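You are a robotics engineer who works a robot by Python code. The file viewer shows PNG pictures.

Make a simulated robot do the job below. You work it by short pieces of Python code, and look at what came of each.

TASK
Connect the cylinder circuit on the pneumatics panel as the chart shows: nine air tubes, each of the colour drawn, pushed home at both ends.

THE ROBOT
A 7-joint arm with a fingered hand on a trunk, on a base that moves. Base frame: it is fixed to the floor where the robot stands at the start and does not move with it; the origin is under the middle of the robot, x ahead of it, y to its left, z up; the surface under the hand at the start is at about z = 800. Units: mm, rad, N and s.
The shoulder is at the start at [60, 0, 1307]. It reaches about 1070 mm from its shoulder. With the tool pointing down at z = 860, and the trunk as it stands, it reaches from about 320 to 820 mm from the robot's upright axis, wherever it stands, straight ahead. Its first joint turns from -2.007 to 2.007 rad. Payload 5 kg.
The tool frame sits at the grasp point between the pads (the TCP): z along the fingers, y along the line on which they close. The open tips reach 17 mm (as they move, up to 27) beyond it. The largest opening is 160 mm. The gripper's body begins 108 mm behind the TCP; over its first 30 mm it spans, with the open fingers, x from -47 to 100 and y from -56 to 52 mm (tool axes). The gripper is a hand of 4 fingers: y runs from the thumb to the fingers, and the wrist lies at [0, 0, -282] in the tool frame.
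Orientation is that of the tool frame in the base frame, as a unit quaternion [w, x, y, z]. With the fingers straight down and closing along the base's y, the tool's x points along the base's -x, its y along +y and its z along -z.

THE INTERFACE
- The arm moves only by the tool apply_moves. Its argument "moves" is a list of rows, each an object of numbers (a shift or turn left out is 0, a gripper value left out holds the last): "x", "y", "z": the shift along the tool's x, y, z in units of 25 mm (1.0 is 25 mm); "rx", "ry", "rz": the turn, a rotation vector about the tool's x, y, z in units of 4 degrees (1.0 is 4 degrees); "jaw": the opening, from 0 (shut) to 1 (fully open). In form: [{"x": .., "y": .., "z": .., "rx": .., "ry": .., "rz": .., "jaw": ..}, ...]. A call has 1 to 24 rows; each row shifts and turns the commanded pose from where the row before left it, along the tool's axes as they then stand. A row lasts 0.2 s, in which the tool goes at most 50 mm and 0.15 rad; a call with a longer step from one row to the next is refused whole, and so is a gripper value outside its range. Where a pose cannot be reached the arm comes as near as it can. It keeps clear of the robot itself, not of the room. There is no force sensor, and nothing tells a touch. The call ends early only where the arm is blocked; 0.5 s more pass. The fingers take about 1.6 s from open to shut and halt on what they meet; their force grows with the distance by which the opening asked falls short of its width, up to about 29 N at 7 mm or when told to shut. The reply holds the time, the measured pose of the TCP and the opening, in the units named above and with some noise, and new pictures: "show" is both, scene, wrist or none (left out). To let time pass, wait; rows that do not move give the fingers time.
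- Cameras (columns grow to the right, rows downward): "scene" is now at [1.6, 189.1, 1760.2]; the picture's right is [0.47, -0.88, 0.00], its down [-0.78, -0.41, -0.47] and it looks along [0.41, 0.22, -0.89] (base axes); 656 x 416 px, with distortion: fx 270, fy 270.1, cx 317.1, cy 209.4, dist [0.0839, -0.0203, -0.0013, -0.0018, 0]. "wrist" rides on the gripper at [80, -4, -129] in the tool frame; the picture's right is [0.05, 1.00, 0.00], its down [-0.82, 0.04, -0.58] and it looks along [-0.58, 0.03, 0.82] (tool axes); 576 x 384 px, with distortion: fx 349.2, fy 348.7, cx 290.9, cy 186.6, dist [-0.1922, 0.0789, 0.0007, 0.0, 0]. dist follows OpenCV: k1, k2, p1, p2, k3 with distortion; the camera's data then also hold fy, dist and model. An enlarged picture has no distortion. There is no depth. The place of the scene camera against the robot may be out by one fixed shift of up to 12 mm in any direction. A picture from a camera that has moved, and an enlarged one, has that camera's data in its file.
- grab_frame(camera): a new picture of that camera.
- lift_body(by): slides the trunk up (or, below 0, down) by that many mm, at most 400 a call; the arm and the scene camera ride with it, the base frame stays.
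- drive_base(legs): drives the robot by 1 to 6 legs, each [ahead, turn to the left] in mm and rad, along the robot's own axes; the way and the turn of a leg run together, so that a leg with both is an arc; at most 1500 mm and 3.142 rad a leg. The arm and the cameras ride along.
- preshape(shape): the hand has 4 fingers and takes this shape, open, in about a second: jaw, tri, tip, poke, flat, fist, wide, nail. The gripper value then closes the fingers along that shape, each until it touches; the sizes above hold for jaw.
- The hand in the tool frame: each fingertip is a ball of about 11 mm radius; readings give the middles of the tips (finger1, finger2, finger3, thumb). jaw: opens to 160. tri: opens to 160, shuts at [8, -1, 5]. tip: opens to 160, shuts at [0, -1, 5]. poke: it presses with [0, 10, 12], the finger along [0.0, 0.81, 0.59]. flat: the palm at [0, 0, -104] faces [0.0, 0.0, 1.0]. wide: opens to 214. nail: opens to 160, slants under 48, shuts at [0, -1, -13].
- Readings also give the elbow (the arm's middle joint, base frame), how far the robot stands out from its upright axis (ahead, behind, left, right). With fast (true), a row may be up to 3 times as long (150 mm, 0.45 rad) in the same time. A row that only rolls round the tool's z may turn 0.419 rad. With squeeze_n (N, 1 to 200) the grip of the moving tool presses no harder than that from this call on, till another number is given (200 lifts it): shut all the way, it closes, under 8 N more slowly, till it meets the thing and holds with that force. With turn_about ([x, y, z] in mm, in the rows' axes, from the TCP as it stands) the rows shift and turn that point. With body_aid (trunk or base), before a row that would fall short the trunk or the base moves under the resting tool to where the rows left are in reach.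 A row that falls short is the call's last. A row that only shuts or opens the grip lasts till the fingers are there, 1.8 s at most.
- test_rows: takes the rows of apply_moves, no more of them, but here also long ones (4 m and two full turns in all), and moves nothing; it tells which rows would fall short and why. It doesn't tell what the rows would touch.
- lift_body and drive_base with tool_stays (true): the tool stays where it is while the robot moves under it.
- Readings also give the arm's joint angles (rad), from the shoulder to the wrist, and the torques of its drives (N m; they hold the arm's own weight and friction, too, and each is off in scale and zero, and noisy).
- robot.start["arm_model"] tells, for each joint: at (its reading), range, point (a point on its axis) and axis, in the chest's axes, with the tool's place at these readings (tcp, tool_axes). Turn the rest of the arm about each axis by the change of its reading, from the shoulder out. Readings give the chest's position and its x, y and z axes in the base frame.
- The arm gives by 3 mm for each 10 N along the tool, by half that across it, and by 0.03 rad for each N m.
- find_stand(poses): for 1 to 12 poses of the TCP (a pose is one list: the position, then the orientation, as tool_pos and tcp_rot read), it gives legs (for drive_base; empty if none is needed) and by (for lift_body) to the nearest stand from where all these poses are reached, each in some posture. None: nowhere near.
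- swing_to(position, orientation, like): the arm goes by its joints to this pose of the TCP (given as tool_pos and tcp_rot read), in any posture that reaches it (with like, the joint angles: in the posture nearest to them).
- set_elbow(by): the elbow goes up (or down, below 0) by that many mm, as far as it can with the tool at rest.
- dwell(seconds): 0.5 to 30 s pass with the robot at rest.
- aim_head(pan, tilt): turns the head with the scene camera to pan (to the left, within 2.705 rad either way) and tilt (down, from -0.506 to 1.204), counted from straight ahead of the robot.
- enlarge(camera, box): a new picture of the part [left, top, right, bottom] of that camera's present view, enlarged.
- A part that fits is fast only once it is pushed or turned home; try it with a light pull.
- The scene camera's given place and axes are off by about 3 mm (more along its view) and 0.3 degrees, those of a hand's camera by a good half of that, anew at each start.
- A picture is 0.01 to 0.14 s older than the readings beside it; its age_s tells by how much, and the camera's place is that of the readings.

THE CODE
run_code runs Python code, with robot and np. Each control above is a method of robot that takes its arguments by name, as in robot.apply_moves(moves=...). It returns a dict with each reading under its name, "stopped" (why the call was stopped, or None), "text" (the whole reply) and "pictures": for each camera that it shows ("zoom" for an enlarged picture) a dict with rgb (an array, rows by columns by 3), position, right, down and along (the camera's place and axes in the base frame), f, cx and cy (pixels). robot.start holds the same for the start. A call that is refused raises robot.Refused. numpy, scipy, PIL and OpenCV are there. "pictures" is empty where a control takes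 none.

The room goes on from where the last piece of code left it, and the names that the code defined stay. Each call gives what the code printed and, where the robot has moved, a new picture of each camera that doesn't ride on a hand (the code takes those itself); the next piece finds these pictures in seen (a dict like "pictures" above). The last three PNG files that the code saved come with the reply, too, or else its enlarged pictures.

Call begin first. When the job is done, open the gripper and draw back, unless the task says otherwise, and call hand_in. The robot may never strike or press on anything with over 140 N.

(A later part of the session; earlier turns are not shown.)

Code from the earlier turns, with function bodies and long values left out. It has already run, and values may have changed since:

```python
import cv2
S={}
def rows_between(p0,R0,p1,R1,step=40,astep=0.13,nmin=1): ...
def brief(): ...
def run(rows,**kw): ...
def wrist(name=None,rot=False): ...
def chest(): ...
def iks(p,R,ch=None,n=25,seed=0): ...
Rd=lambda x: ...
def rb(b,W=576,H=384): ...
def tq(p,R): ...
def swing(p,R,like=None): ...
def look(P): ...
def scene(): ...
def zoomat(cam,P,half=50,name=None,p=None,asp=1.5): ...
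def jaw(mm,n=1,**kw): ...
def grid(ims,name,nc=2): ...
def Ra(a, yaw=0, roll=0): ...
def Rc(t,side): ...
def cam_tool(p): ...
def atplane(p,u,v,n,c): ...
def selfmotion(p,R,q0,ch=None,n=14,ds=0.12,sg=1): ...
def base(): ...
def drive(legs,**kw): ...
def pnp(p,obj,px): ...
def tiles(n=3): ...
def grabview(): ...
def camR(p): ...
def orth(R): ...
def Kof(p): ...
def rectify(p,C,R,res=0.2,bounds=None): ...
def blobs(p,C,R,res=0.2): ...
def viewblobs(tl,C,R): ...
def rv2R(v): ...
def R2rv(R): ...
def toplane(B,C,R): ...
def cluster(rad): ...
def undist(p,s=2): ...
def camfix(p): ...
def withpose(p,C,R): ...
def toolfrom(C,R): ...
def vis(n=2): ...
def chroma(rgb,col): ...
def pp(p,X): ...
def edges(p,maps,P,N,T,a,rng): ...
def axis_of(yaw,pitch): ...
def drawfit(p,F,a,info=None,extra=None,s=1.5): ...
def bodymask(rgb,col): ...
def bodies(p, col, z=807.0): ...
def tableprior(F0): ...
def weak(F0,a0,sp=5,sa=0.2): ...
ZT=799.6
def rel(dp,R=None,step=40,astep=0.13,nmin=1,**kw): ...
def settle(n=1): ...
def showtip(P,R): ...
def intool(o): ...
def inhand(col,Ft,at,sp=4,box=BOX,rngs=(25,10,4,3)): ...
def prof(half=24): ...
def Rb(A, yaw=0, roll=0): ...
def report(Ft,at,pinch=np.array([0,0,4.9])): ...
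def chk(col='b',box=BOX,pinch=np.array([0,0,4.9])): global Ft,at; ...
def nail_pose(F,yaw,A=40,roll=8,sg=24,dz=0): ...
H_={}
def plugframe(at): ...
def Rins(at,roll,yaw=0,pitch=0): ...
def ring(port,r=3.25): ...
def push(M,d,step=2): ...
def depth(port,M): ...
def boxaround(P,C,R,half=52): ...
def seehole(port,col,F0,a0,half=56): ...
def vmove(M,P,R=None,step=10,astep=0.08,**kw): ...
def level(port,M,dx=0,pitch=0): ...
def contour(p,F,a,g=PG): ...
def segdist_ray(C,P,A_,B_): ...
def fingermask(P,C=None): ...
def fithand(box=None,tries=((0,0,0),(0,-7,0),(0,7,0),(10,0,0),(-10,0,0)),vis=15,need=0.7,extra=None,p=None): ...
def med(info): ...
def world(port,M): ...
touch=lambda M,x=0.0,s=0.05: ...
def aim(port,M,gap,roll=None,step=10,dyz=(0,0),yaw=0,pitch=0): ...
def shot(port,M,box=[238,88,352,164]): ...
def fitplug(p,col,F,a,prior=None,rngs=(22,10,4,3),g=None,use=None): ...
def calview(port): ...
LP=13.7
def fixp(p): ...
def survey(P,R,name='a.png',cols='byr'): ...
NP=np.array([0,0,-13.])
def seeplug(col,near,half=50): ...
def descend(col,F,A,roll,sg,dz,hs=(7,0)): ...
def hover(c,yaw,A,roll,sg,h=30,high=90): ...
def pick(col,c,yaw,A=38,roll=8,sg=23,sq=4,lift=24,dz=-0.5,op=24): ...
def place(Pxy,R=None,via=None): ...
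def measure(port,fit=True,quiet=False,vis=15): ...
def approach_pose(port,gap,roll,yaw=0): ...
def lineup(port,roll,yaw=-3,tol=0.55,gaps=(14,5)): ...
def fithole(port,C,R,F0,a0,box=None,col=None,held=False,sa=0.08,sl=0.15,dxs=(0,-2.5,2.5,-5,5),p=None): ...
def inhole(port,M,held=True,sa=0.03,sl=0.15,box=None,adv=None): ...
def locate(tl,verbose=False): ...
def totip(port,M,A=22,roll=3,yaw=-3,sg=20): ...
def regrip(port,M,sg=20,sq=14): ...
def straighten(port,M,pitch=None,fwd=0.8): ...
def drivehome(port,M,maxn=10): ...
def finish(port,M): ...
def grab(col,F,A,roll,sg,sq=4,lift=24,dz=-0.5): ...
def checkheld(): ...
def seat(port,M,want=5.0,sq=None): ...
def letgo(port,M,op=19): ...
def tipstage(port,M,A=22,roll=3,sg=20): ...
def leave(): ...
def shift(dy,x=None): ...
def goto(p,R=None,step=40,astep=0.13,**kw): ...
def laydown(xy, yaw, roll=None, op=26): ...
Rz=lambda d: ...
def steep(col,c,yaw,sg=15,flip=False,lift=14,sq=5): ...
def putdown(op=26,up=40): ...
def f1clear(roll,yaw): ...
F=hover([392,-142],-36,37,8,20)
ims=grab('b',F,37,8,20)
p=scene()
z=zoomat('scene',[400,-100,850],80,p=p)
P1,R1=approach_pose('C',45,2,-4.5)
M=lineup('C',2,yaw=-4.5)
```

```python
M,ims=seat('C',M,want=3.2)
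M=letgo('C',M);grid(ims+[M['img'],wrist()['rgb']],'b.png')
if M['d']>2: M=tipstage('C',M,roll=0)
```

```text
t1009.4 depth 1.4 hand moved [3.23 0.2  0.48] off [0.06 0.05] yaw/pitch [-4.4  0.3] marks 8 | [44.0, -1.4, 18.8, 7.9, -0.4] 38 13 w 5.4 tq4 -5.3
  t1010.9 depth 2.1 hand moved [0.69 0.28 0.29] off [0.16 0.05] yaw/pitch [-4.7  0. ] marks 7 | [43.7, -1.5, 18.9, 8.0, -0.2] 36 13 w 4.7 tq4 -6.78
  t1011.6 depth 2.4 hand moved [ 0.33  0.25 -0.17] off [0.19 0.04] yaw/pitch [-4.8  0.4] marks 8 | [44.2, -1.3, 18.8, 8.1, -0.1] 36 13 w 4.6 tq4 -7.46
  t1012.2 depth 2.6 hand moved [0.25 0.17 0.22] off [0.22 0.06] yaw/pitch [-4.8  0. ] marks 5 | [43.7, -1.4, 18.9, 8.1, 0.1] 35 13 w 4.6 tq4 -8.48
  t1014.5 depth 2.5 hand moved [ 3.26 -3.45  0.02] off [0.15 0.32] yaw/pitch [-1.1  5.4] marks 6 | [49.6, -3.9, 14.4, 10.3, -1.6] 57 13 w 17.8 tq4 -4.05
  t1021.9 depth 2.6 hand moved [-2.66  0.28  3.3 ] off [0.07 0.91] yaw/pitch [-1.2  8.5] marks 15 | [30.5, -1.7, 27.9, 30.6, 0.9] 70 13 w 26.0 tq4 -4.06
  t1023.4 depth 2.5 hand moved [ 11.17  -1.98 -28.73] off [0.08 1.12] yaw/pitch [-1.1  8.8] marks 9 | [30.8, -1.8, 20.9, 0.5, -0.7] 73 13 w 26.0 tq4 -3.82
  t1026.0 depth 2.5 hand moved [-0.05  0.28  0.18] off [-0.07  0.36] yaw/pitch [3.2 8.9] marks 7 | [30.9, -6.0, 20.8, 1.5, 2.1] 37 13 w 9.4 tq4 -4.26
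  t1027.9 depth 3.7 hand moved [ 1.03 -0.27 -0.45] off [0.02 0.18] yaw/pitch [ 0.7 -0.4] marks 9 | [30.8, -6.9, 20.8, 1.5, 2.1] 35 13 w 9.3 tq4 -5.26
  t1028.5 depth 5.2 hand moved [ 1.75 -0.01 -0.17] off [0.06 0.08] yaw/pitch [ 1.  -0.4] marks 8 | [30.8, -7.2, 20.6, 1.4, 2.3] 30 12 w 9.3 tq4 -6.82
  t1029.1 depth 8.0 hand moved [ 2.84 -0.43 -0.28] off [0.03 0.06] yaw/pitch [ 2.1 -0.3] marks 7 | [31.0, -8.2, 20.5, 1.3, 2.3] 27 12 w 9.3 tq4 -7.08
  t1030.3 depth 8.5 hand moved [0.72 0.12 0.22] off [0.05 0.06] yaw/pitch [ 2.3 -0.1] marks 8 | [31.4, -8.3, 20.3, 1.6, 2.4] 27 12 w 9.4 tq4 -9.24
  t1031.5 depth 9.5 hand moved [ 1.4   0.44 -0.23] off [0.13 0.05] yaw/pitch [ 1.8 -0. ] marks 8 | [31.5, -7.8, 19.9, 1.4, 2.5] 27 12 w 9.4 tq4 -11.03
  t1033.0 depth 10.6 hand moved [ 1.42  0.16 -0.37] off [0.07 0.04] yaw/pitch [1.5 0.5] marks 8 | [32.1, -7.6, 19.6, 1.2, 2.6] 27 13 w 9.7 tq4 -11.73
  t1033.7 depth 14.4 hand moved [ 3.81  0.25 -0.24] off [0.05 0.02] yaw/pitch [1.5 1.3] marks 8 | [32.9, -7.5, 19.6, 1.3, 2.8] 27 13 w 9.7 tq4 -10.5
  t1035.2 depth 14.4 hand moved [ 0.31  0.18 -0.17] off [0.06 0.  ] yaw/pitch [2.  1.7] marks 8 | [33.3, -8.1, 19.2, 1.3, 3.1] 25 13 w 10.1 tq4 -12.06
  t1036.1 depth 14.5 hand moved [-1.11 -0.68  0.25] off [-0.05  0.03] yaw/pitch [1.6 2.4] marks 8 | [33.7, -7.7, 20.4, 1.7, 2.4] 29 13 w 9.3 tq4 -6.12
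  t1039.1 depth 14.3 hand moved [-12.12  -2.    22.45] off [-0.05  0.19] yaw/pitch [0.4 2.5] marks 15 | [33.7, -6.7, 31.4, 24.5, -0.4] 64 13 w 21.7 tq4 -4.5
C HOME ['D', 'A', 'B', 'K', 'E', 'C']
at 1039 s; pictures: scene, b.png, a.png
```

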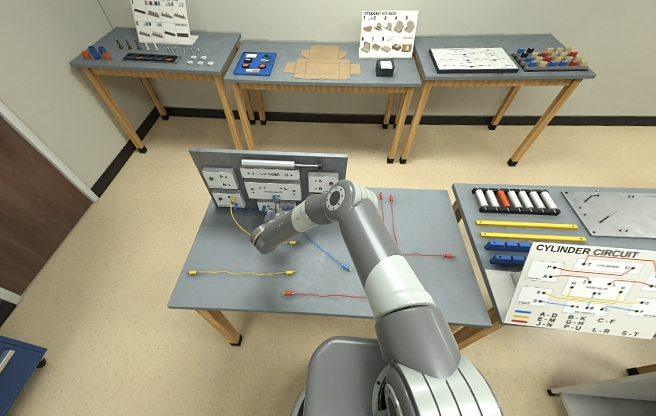

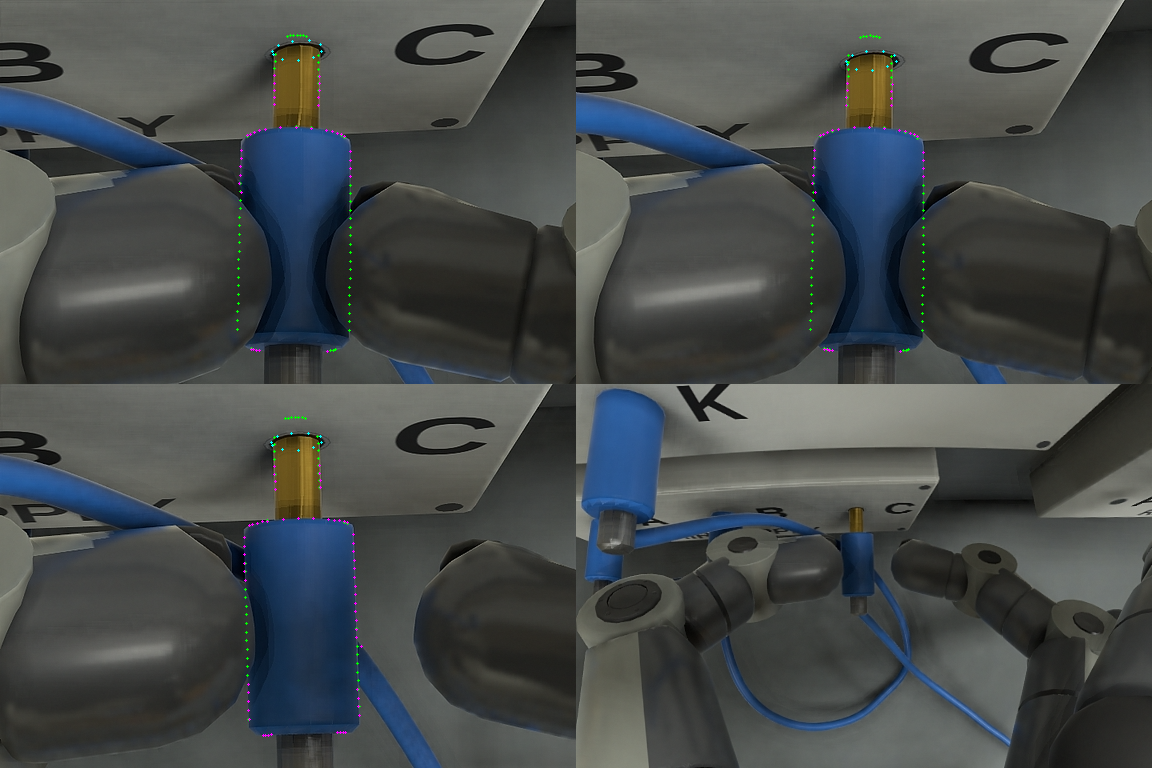

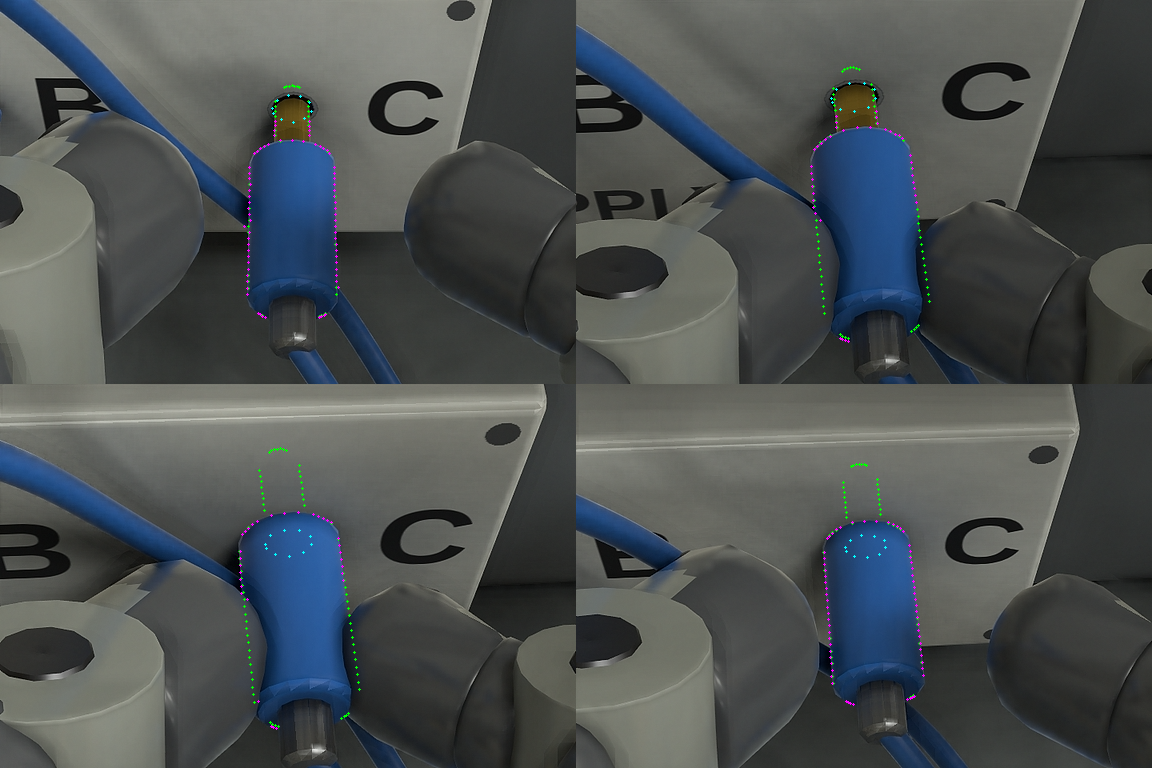

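```python
leave();goto([470,30,960],Ra(40,0))
out=survey([400,-70,1020],Ra(55,0),'a.png','by')
```

```text
t 1044.6 T [ 398.54  -71.75 1021.1 ] z [0.575, -0.001, -0.818] x [0.818, 0.003, 0.575] w 160.0 q [0.26, 0.99, 0.86, 2.23, 1.22, -1.08, 0.94] stop None
b [ 349.03 -187.53] -121
y [453.06  43.52] -83
y [314.19  40.47] -84
at 1045 s; pictures: scene, a.png
```

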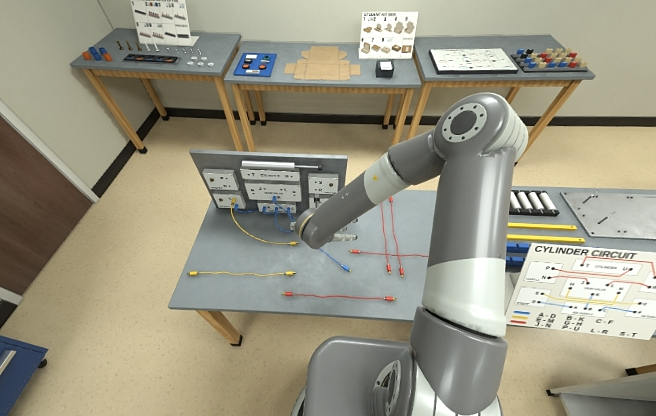

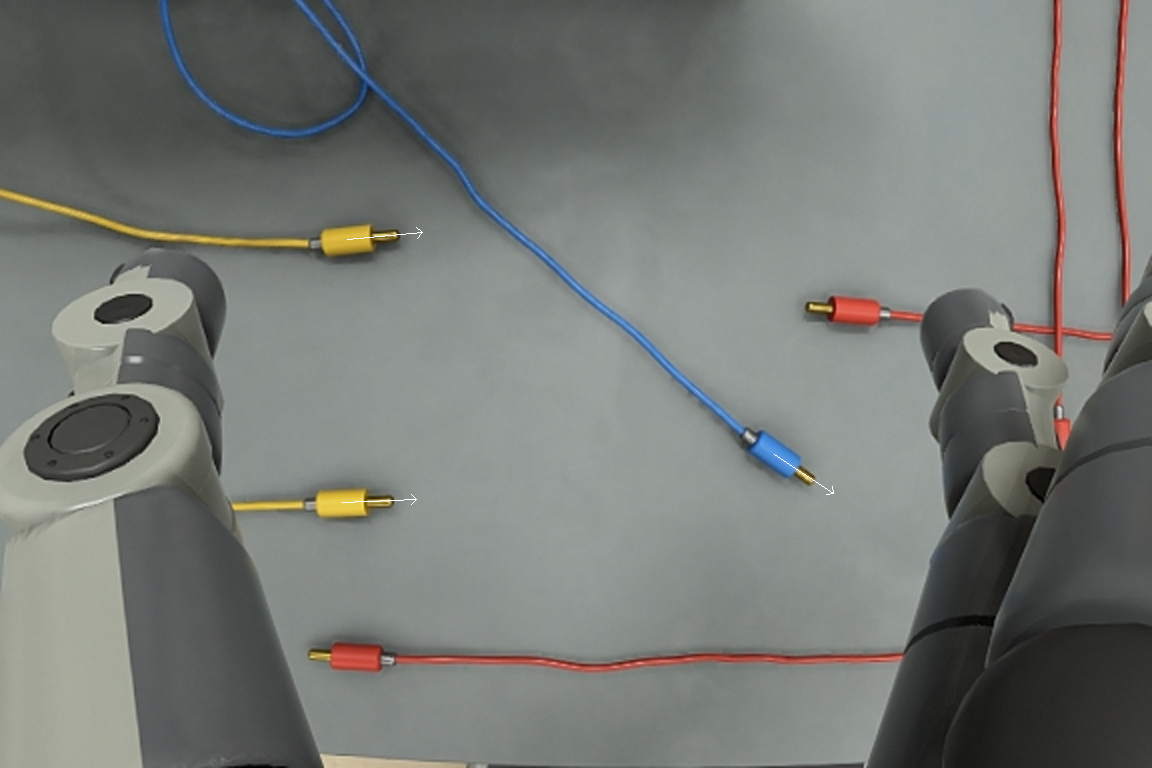

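```python
def tpath(poses):
    rows=[];p0,R0=S['p'],S['R']
    for p,R in poses: rows+=rows_between(p0,R0,np.array(p,float),R,step=90,astep=0.3);p0,R0=np.array(p,float),R
    r=robot.test_rows(moves=rows[:24]);print(len(rows),r['text'][:600]);return r
Pg,Rg=nail_pose(np.array([349,-187.5,807])+13*axis_of(np.radians(-125),0),-125,37,8,21)
tpath([([380,-130,960],Ra(50,-60,4)),(Pg+[0,0,90],Rg),(Pg,Rg)])
for q,el,m in iks(Pg,Rg,n=12): print(np.round(q,2),np.round(el),round(m,2))
```

```text
9 every row is in reach
fingertips at the last pose, as now bent (base frame): [[267.0, 77.0, 854.0], [294.0, 82.0, 813.0], [253.0, 113.0, 807.0], [473.0, 109.0, 789.0]]
[-0.18  1.85  0.66  0.65  2.83 -2.17  2.03] [ 238. -185. 1223.] 0.03
[-0.77  2.23 -1.86  0.65  0.61  2.46  2.82] [ 138.  -79. 1132.] 0.18
[-0.18  1.84  0.64  0.65 -1.8   2.16 -2.63] [ 238. -183. 1224.] 0.37
[-0.29  1.79  0.3   0.65 -1.37  2.02 -2.63] [ 236. -154. 1238.] 0.37
[-0.24  1.81  0.45  0.65 -1.56  2.08 -2.62] [ 238. -168. 1233.] 0.38
[-0.27  1.8   0.38  0.65 -1.47  2.05 -2.63] [ 237. -161. 1236.] 0.38
[-0.4   1.77  0.02  0.65 -1.03  1.95 -2.68] [ 228. -127. 1243.] 0.32
[-0.35  1.78  0.16  0.65 -1.2   1.98 -2.65] [ 232. -141. 1242.] 0.35
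[-0.69  1.9  -0.86  0.65 -1.94 -1.98  1.44] [ 182.  -66. 1210.] 0.62
[-0.32  1.78  0.23  0.65 -1.28  2.   -2.64] [ 234. -147. 1240.] 0.36
at 1045 s; pictures: scene
```

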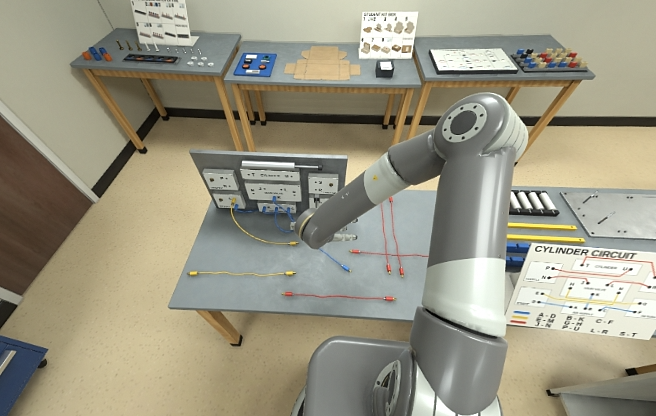

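```python
jaw(24,1,squeeze_n=200);goto([380,-130,960],Ra(50,-60,4))
F=hover([349,-187.5],-125,37,8,21);brief()
ims=grab('b',F,37,8,21);run([dict(jaw=0),dict(x=0)],squeeze_n=6)
goto([400,-165,860],Ra(38,-80,6),step=12,astep=0.08);checkheld()
goto([460,-120,875],Ra(39,-30,4),step=12,astep=0.08);checkheld()
P1,R1=approach_pose('F',55,2,-4);goto(P1,R1,step=12,astep=0.08);checkheld();brief()
print(f1clear(2,-4));grid(ims+[cv2.resize(H_['img'],(576,384)),wrist()['rgb']],'a.png')
```

```text
t 1053.7 T [ 346.72 -190.14  833.1 ] z [-0.528, -0.606, -0.595] x [-0.253, -0.556, 0.792] w 23.6 q [-0.09, 1.81, 0.8, 0.78, 2.75, -2.26, 2.15] stop None
  plug [ 341.75 -195.93  806.86] -122.2 88 move [ -0.96   5.1  -19.96]
  plug [ 342.25 -195.1   807.11] -122.2 80 move [ 0.15 -1.52 -8.16]
  left over [-0.98  0.01 -2.55] 80
  held {'A': 43.6, 'yaw': -0.5, 'sg': 20.0, 'off': 7.7, 'y': -0.5} (51, 54) w 6.3
  held {'A': 71.6, 'yaw': -1.8, 'sg': 15.1, 'off': 13.7, 'y': -0.7} (47, 53) w 5.7
  held {'A': 68.1, 'yaw': 0.2, 'sg': 16.4, 'off': 12.2, 'y': -0.9} (48, 50) w 4.9
  held {'A': 62.8, 'yaw': -0.9, 'sg': 17.5, 'off': 10.1, 'y': -0.8} (50, 53) w 4.5
t 1067.2 T [525.94 -50.46 870.3 ] z [0.371, -0.051, -0.927] x [0.926, -0.053, 0.374] w 4.5 q [0.26, 1.58, 1.04, 1.5, 1.47, -1.18, 0.26] stop None
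{'f1': array([   1. , -110.1,   18.6]), 'f3': array([ -63.9, -110.8,   -5.8]), 'cam': np.float64(17.0)}
at 1067 s; pictures: scene, a.png
```

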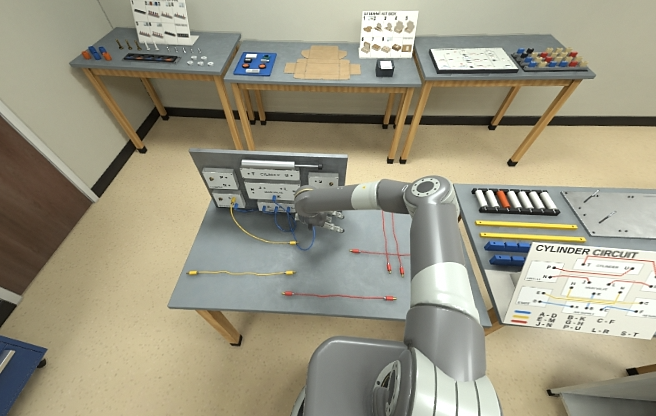

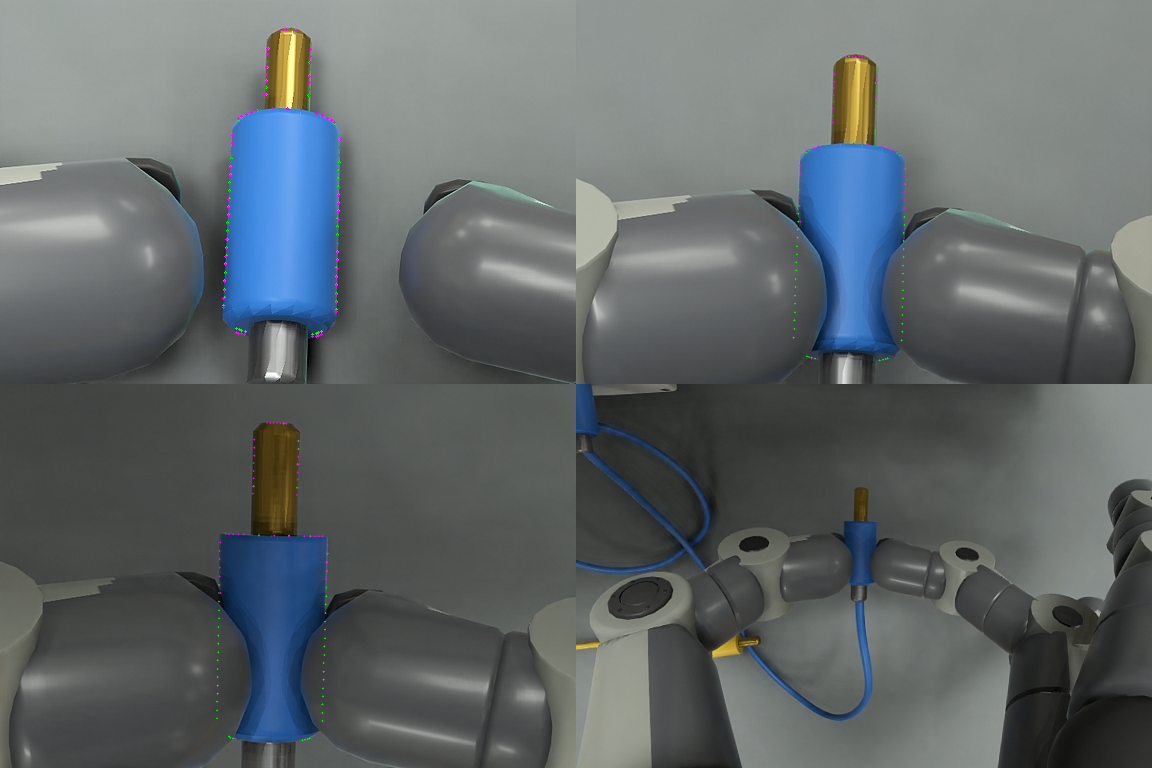

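```python
def relevel(xy,yaw,A=37,roll=8):
    R=Ra(A,yaw,roll);low=min((R@np.array([x_,y_,-0.7]))[2] for x_ in(-5,5) for y_ in(-12,12))
    goto([xy[0],xy[1],ZT-low+22],R,step=10,astep=0.08);checkheld()
    run([dict(jaw=0),dict(x=0)],squeeze_n=4)
    for h in (12,7,3,0,-1.5):
        rel([0,0,ZT-low+h-S['p'][2]],step=4);settle();fithand(tries=((0,0,0),(-10,0,0),(-20,0,0),(0,7,0),(0,-7,0)));print(h,report(H_['F'],H_['a'],NP),H_['n'],S['r']['width'])
    ims=[cv2.resize(H_['img'],(576,384))]
    rel([0,0,22],step=6);checkheld();return ims+[cv2.resize(H_['img'],(576,384))]
ims=relevel([505,-55],-5);grid(ims+[wrist()['rgb']],'a.png')
```

```text
held {'A': 61.9, 'yaw': -0.7, 'sg': 17.7, 'off': 10.2, 'y': -0.8} (50, 54) w 4.6
12 {'A': 53.3, 'yaw': -1.2, 'sg': 19.3, 'off': 10.3, 'y': -0.7} (50, 53) 4.6
7 {'A': 52.5, 'yaw': -0.5, 'sg': 19.5, 'off': 10.2, 'y': -0.7} (50, 53) 4.2
3 {'A': 36.8, 'yaw': -2.0, 'sg': 22.3, 'off': 8.5, 'y': -0.4} (50, 53) 4.1
0 {'A': 36.9, 'yaw': -2.4, 'sg': 22.3, 'off': 7.5, 'y': -0.0} (50, 56) 4.5
-1.5 {'A': 36.9, 'yaw': -2.7, 'sg': 22.2, 'off': 7.4, 'y': 0.7} (47, 55) 5.2
  held {'A': 42.5, 'yaw': -2.4, 'sg': 22.0, 'off': 9.2, 'y': -0.1} (48, 49) w 3.7
at 1077 s; pictures: scene, a.png
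```

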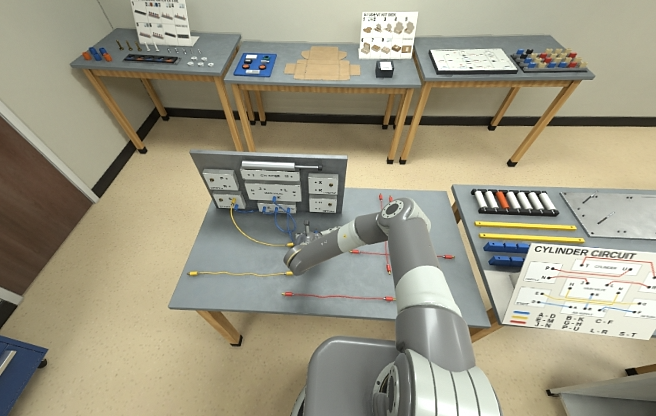

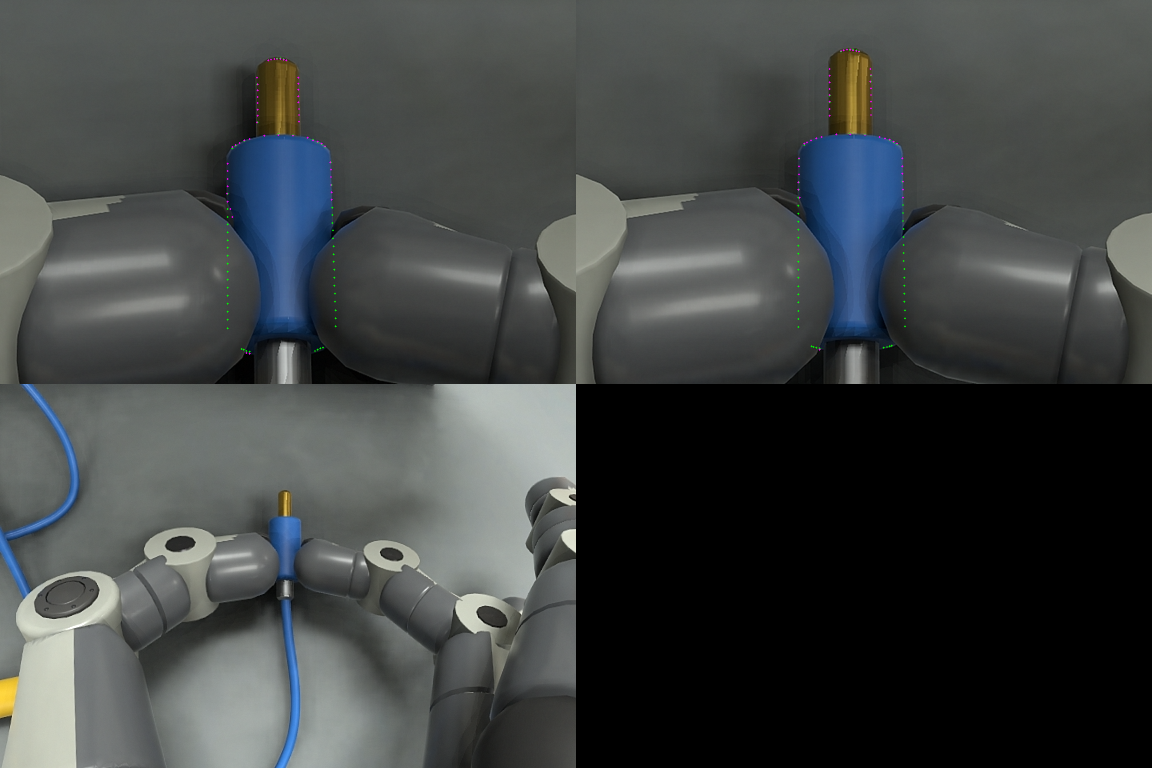

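```python
P1,R1=approach_pose('F',45,-3,-3);goto(P1,R1,step=8,astep=0.06);checkheld();print(f1clear(-3,-3))
assert report(H_['F'],H_['a'],NP)['A']<52
M=lineup('F',-3,yaw=-3);brief();grid([cv2.resize(H_['img'],(576,384)),wrist()['rgb']],'a.png')
```

```text
held {'A': 50.0, 'yaw': -1.7, 'sg': 20.9, 'off': 10.5, 'y': -0.2} (49, 53) w 3.7
{'f1': array([  -3.4, -110.5,   17. ]), 'f3': array([ -59.6, -108.1,  -21.4]), 'cam': np.float64(-17.1)}
  t1079.0 tip-port [-49.43   0.76   5.84] yaw/pitch [-3.7  7.4] marks 11 0.31 | hand [50.0, -1.7, 20.9, 10.6, -0.2] (49, 53) w 3.7 tq4 -0.59
  t1080.2 tip-port [-14.03  -0.25  -0.74] yaw/pitch [-3.2  0.4] marks 15 0.11 | hand [50.4, -1.6, 20.7, 10.2, -0.2] (48, 52) w 3.7 tq4 -1.07
  t1080.8 tip-port [-5.05 -0.19  1.09] yaw/pitch [-3.2 -0.4] marks 15 0.07 | hand [50.2, -1.6, 20.6, 9.7, -0.2] (48, 52) w 3.7 tq4 -1.68
  t1081.4 tip-port [-2.79  0.19 -0.67] yaw/pitch [-3.1 -0.6] marks 15 0.07 | hand [50.0, -1.6, 20.6, 9.6, -0.2] (48, 52) w 3.7 tq4 -1.71
  t1081.8 tip-port [-1.88  0.31  0.25] yaw/pitch [-3.2 -0.9] marks 14 0.07 | hand [49.6, -1.6, 20.7, 9.5, -0.2] (48, 52) w 3.7 tq4 -2.01
  f1 [ 586.99 -159.44  886.04]
t 1081.8 T [578.53 -48.93 866.1 ] z [0.637, -0.015, -0.771] x [0.766, -0.099, 0.635] w 3.7 q [0.22, 1.59, 0.9, 1.5, 0.99, -1.04, 0.65] stop None
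at 1082 s; pictures: scene, a.png
```

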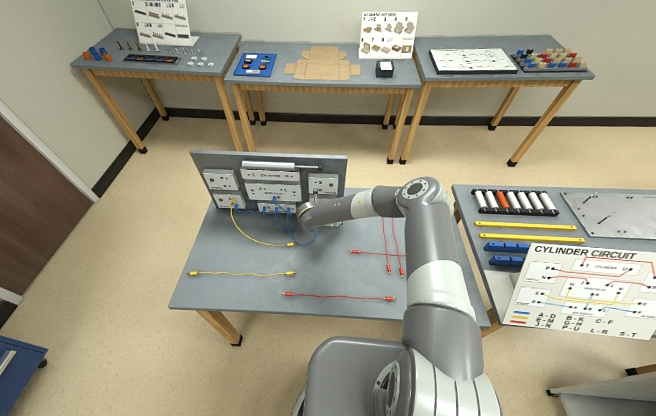

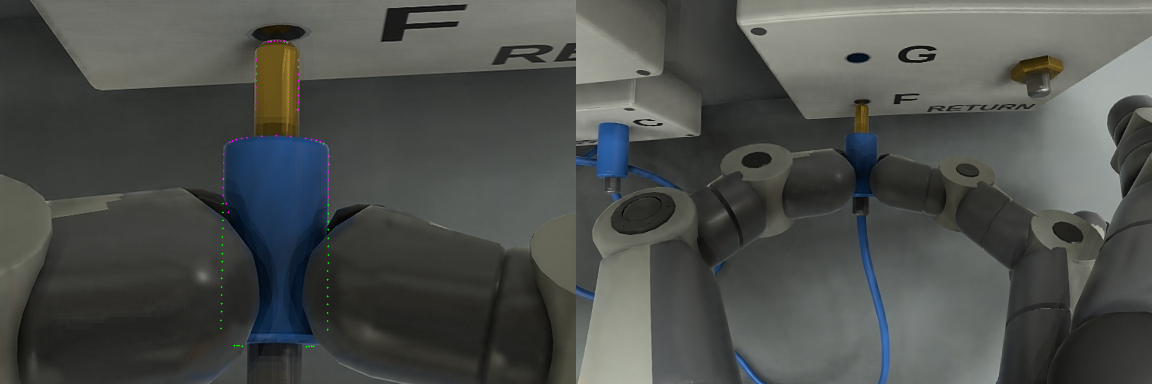

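```python
M,ims=seat('F',M,want=3.2)
M=letgo('F',M);grid(ims+[M['img'],wrist()['rgb']],'b.png')
if M['d']>2: M=tipstage('F',M,roll=0)
```

```text
t1082.7 depth 1.5 hand moved [ 3.24 -0.78 -0.28] off [-0.25  0.05] yaw/pitch [-2.9  0.7] marks 14 | [51.2, -2.0, 20.5, 10.4, -0.2] 35 13 w 3.7 tq4 -2.47
  t1083.1 depth 2.5 hand moved [1.84 0.25 0.82] off [0.18 0.08] yaw/pitch [-2.7  0. ] marks 14 | [50.6, -2.1, 19.8, 10.8, -0.2] 31 13 w 3.7 tq4 -2.78
  t1083.8 depth 3.0 hand moved [ 2.71 -0.42 -0.  ] off [0.17 0.03] yaw/pitch [-1.8  1.1] marks 14 | [51.6, -3.0, 17.4, 11.4, 0.0] 30 13 w 3.5 tq4 -3.04
  t1085.9 depth 2.6 hand moved [-0.89  0.07 -1.23] off [0.16 0.26] yaw/pitch [-1.4  7.4] marks 13 | [57.9, -3.7, 16.6, 13.0, 0.3] 71 13 w 19.6 tq4 -2.19
  t1093.2 depth 2.6 hand moved [-2.9   0.69  3.34] off [0.14 0.84] yaw/pitch [-1.4 10.3] marks 16 | [32.2, -1.5, 27.5, 32.5, 0.6] 73 13 w 26.6 tq4 -0.18
  t1095.0 depth 2.5 hand moved [ 12.99  -0.46 -29.89] off [0.11 1.02] yaw/pitch [-1.4 10.4] marks 13 | [32.3, -1.5, 20.0, 0.7, 0.6] 73 13 w 26.6 tq4 -0.72
  t1097.6 depth 3.5 hand moved [ 0.26 -0.25 -0.05] off [0.09 0.2 ] yaw/pitch [-0.8 12.1] marks 13 | [34.0, -2.1, 20.5, 2.3, 0.6] 34 13 w 9.7 tq4 -0.51
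  t1099.0 depth 3.8 hand moved [0.16 0.21 0.18] off [0.13 0.13] yaw/pitch [-0.2 -0. ] marks 14 | [32.6, -1.8, 20.6, 2.2, 0.6] 31 13 w 9.7 tq4 -0.91
  t1099.7 depth 5.1 hand moved [ 1.58 -0.02 -0.15] off [0.12 0.07] yaw/pitch [-0.2  0. ] marks 14 | [32.8, -1.8, 20.4, 2.1, 0.6] 28 13 w 9.7 tq4 -2.94
  t1100.3 depth 7.9 hand moved [ 2.98 -0.33 -0.4 ] off [0.1  0.07] yaw/pitch [0.5 0.1] marks 14 | [32.9, -2.5, 20.1, 1.7, 0.7] 27 13 w 9.7 tq4 -2.83
  t1100.8 depth 8.9 hand moved [ 1.36  0.16 -0.38] off [0.12 0.06] yaw/pitch [0.3 0.6] marks 14 | [33.4, -2.3, 19.8, 1.6, 0.7] 26 13 w 10.0 tq4 -4.12
  t1101.3 depth 9.6 hand moved [ 1.02  0.28 -0.41] off [0.17 0.06] yaw/pitch [-0.2  1. ] marks 15 | [33.9, -1.8, 19.5, 1.3, 0.7] 26 13 w 10.3 tq4 -5.58
  t1101.9 depth 12.9 hand moved [ 3.57  0.08 -0.48] off [0.16 0.06] yaw/pitch [-0.1  1.7] marks 15 | [34.6, -1.9, 19.2, 1.0, 0.9] 26 13 w 10.9 tq4 -6.4
  t1102.4 depth 14.4 hand moved [ 1.38 -0.11  0.52] off [0.13 0.05] yaw/pitch [0.3 2. ] marks 15 | [35.0, -2.5, 19.3, 1.6, 0.9] 25 13 w 10.9 tq4 -6.99
  t1102.8 depth 14.5 hand moved [ 0.33  0.11 -0.1 ] off [0.15 0.05] yaw/pitch [0.3 2.2] marks 15 | [35.2, -2.5, 19.0, 1.6, 1.0] 26 13 w 10.9 tq4 -8.49
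  t1103.9 depth 14.5 hand moved [-0.98 -0.53  0.31] off [0.09 0.06] yaw/pitch [0.7 2.6] marks 15 | [35.4, -2.7, 20.0, 2.1, 0.7] 27 13 w 10.4 tq4 -2.75
  t1107.5 depth 14.2 hand moved [-12.09  -0.78  23.4 ] off [0.03 0.19] yaw/pitch [0.2 2.1] marks 13 | [34.8, -2.2, 31.0, 25.6, -0.4] 64 13 w 19.2 tq4 -1.1
F HOME ['D', 'A', 'B', 'K', 'E', 'C', 'F']
at 1108 s; pictures: scene, b.png, a.png
```

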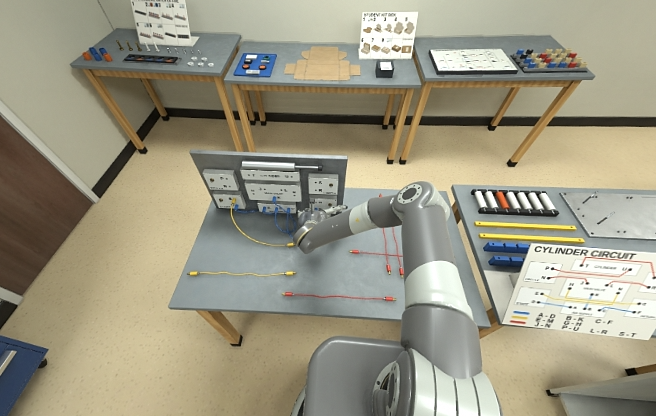

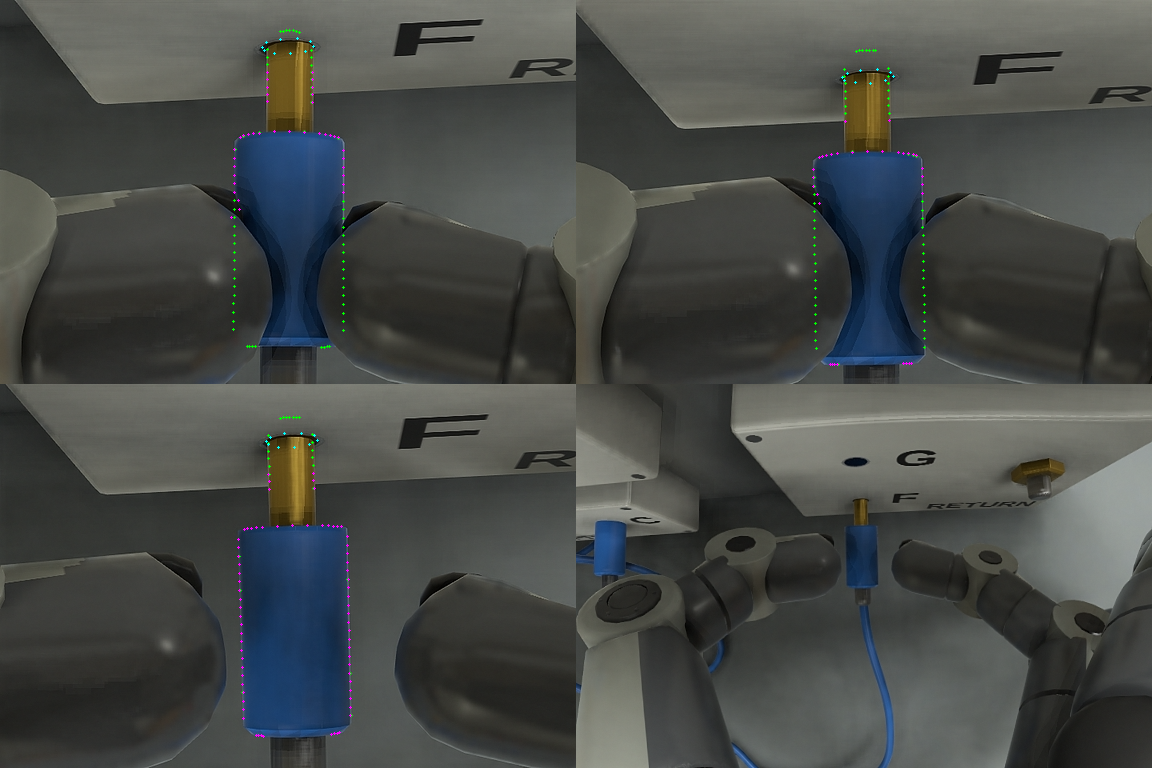

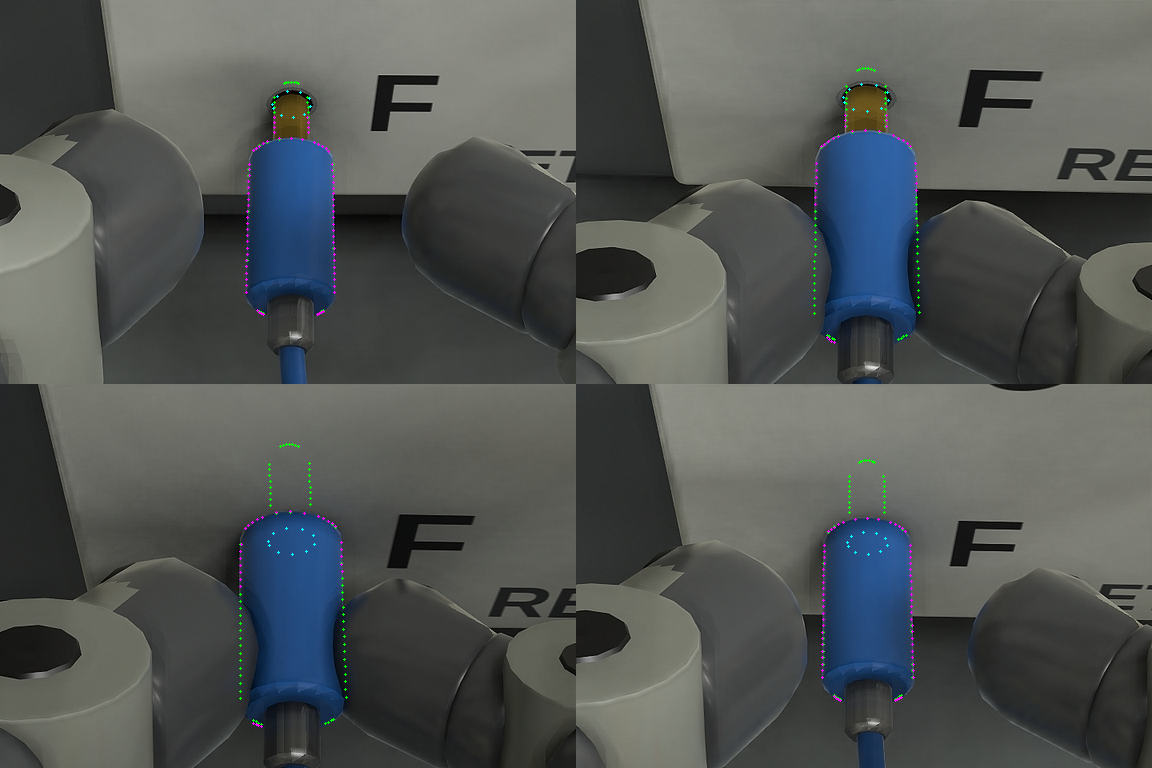

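```python
leave();goto([470,-20,960],Ra(40,0))
out=survey([440,50,1010],Ra(52,0),'a.png','y')
```

```text
t 1112.1 T [ 440.11   50.59 1013.4 ] z [0.613, 0.002, -0.79] x [0.79, -0.003, 0.613] w 159.8 q [0.17, 1.39, 1.13, 1.92, 1.34, -1.5, 0.82] stop None
y [446.57  52.17] -80
y [314.63  39.72] -84
at 1112 s; pictures: scene, a.png
```

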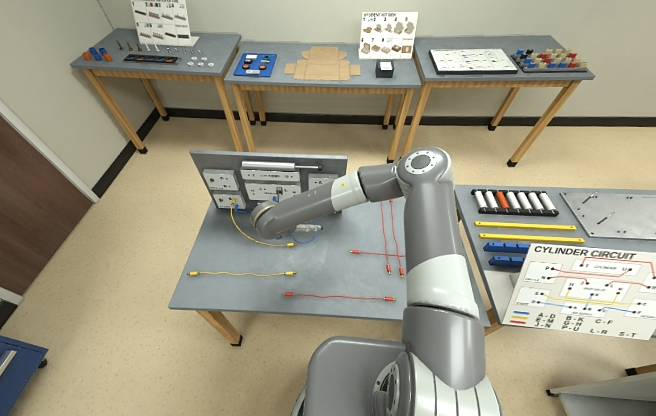

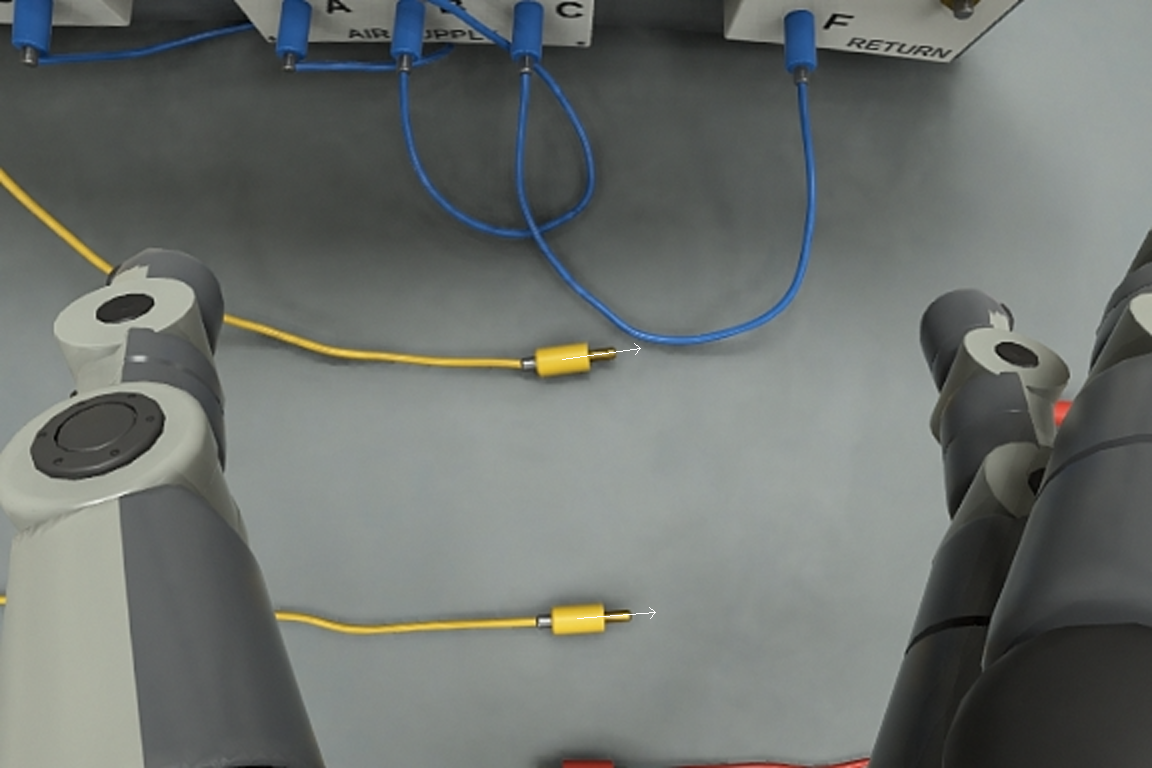

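```python
goto([380,-60,1080],Ra(55,0));shift(255,x=-183)
jaw(24,1,squeeze_n=200);goto([420,100,960],Ra(45,-50,4))
F=hover([446.6,52],-82,36,8,20);brief()
ims=grab('y',F,36,8,20,lift=14);run([dict(jaw=0),dict(x=0)],squeeze_n=7);checkheld()
grid(ims+[cv2.resize(H_['img'],(576,384)),wrist()['rgb']],'a.png')
```

```text
base [-180.82 -259.66] 1.573 None
base [-180.23    0.66] 1.577 None
base [-176.91   -3.4 ] -0.009 None
base [-181.33   -4.47] -0.013 None
t 1133.7 T [445.88  49.45 836.3 ] z [0.031, -0.813, -0.581] x [0.197, -0.565, 0.801] w 23.8 q [-0.12, 1.72, 0.67, 0.99, 2.16, -1.94, 1.61] stop None
  plug [446.83  38.95 807.78] -80.5 79 move [ -0.35   0.31 -23.76]
  plug [448.35  39.28 807.41] -80.4 79 move [-1.04  1.11 -6.74]
  left over [ 1.79 -1.32 -1.7 ] 80
  left over [-1.69  0.68 -1.16]
  held {'A': 38.0, 'yaw': 0.0, 'sg': 18.9, 'off': 6.3, 'y': -0.1} (51, 56) w 5.7
  held {'A': 38.4, 'yaw': 0.1, 'sg': 18.9, 'off': 6.4, 'y': -0.1} (51, 56) w 5.7
at 1144 s; pictures: scene, a.png
```

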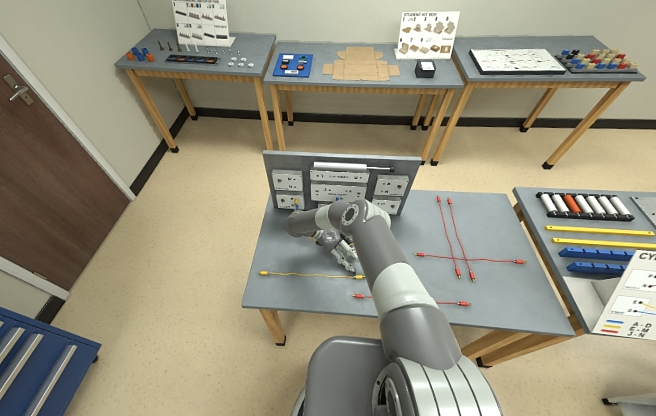

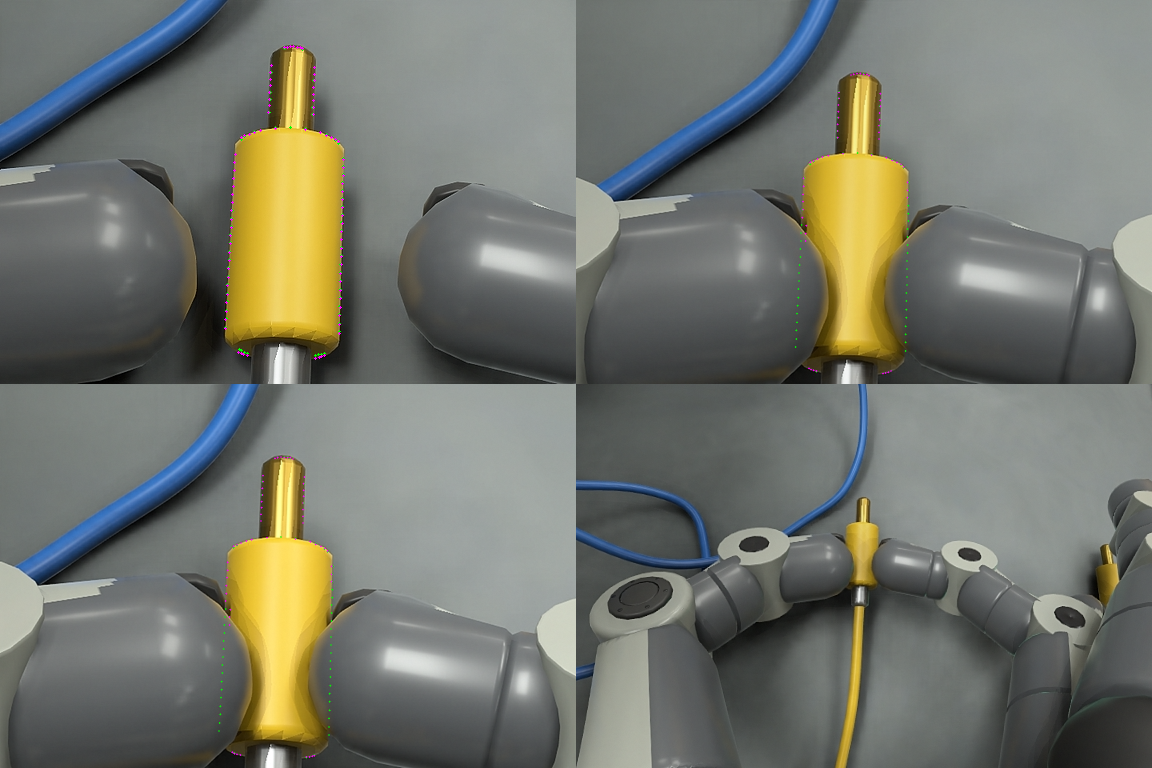

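```python
goto([460,80,865],Ra(38,-60,6),step=10,astep=0.07);checkheld()
goto([485,75,915],Ra(39,-28,2),step=10,astep=0.07);checkheld()
P1,R1=approach_pose('M',55,-7,-3);goto(P1,R1,step=10,astep=0.07);checkheld();print(f1clear(-7,-3))
assert report(H_['F'],H_['a'],NP)['A']<53
M=lineup('M',-7,yaw=-3);brief();grid([cv2.resize(H_['img'],(576,384)),wrist()['rgb']],'a.png')
```

```text
held {'A': 66.7, 'yaw': -1.1, 'sg': 15.0, 'off': 11.4, 'y': -0.3} (50, 53) w 4.9
  held {'A': 65.8, 'yaw': -0.7, 'sg': 15.2, 'off': 11.0, 'y': -0.3} (51, 51) w 4.2
  held {'A': 68.3, 'yaw': 0.2, 'sg': 14.8, 'off': 10.2, 'y': -0.2} (49, 52) w 4.2
{'f1': array([   9.5, -110.2,   -1.4]), 'f3': array([ -57.4, -104. ,  -23.8]), 'cam': np.float64(29.8)}
Traceback (most recent call last):
  File "code134", line 4, in <module>
    assert report(H_['F'],H_['a'],NP)['A']<53
           ^^^^^^^^^^^^^^^^^^^^^^^^^^^^^^^^^^
AssertionError
at 1151 s; pictures: scene, 2369_zoom.png, 2371_zoom.png, 2373_zoom.png
```

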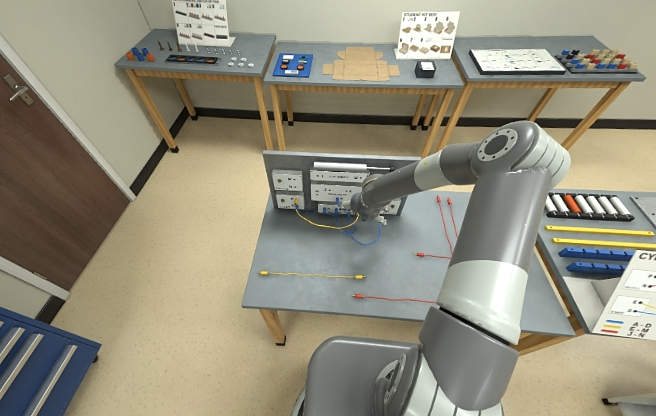

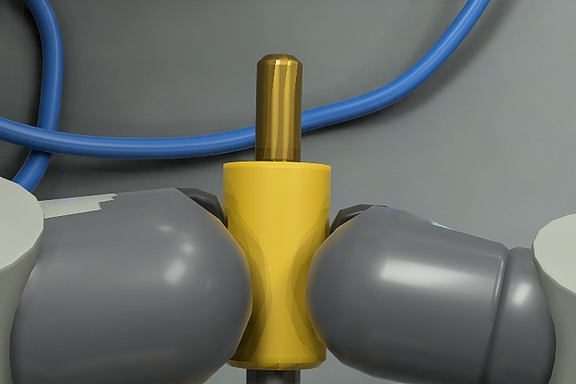

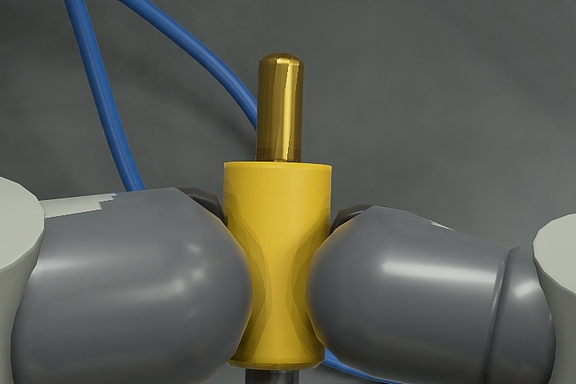

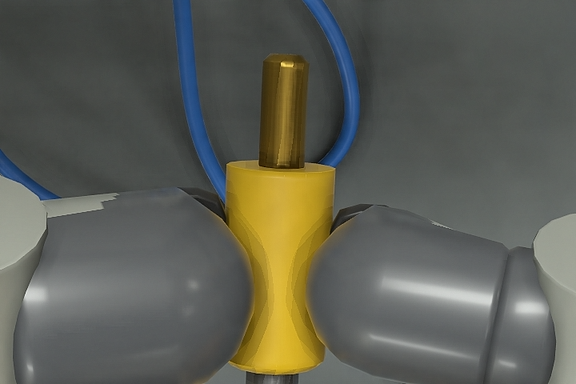

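```python
goto([470,70,920],Ra(52,-5,2),step=10,astep=0.07);goto([430,115,865],Ra(45,-10,6),step=10,astep=0.07);checkheld()
ims=relevel([425,120],-10,A=35);grid(ims+[wrist()['rgb']],'a.png')
```

```text
held {'A': 68.7, 'yaw': -0.3, 'sg': 14.5, 'off': 10.7, 'y': 0.2} (48, 51) w 4.7
  held {'A': 60.5, 'yaw': 0.2, 'sg': 16.0, 'off': 10.6, 'y': 0.3} (50, 50) w 4.3
12 {'A': 51.6, 'yaw': 1.4, 'sg': 17.5, 'off': 10.0, 'y': 0.2} (49, 49) 4.6
7 {'A': 48.3, 'yaw': 0.8, 'sg': 18.4, 'off': 10.5, 'y': 0.2} (49, 49) 3.8
3 {'A': 37.6, 'yaw': 0.5, 'sg': 20.0, 'off': 8.6, 'y': 0.2} (47, 49) 3.9
0 {'A': 34.2, 'yaw': -1.3, 'sg': 20.0, 'off': 7.3, 'y': 1.3} (50, 53) 4.6
-1.5 {'A': 34.2, 'yaw': -1.6, 'sg': 19.8, 'off': 7.1, 'y': 1.9} (47, 52) 4.8
  held {'A': 36.2, 'yaw': 0.9, 'sg': 20.2, 'off': 8.0, 'y': 0.2} (48, 51) w 4.3
at 1164 s; pictures: scene, a.png
```

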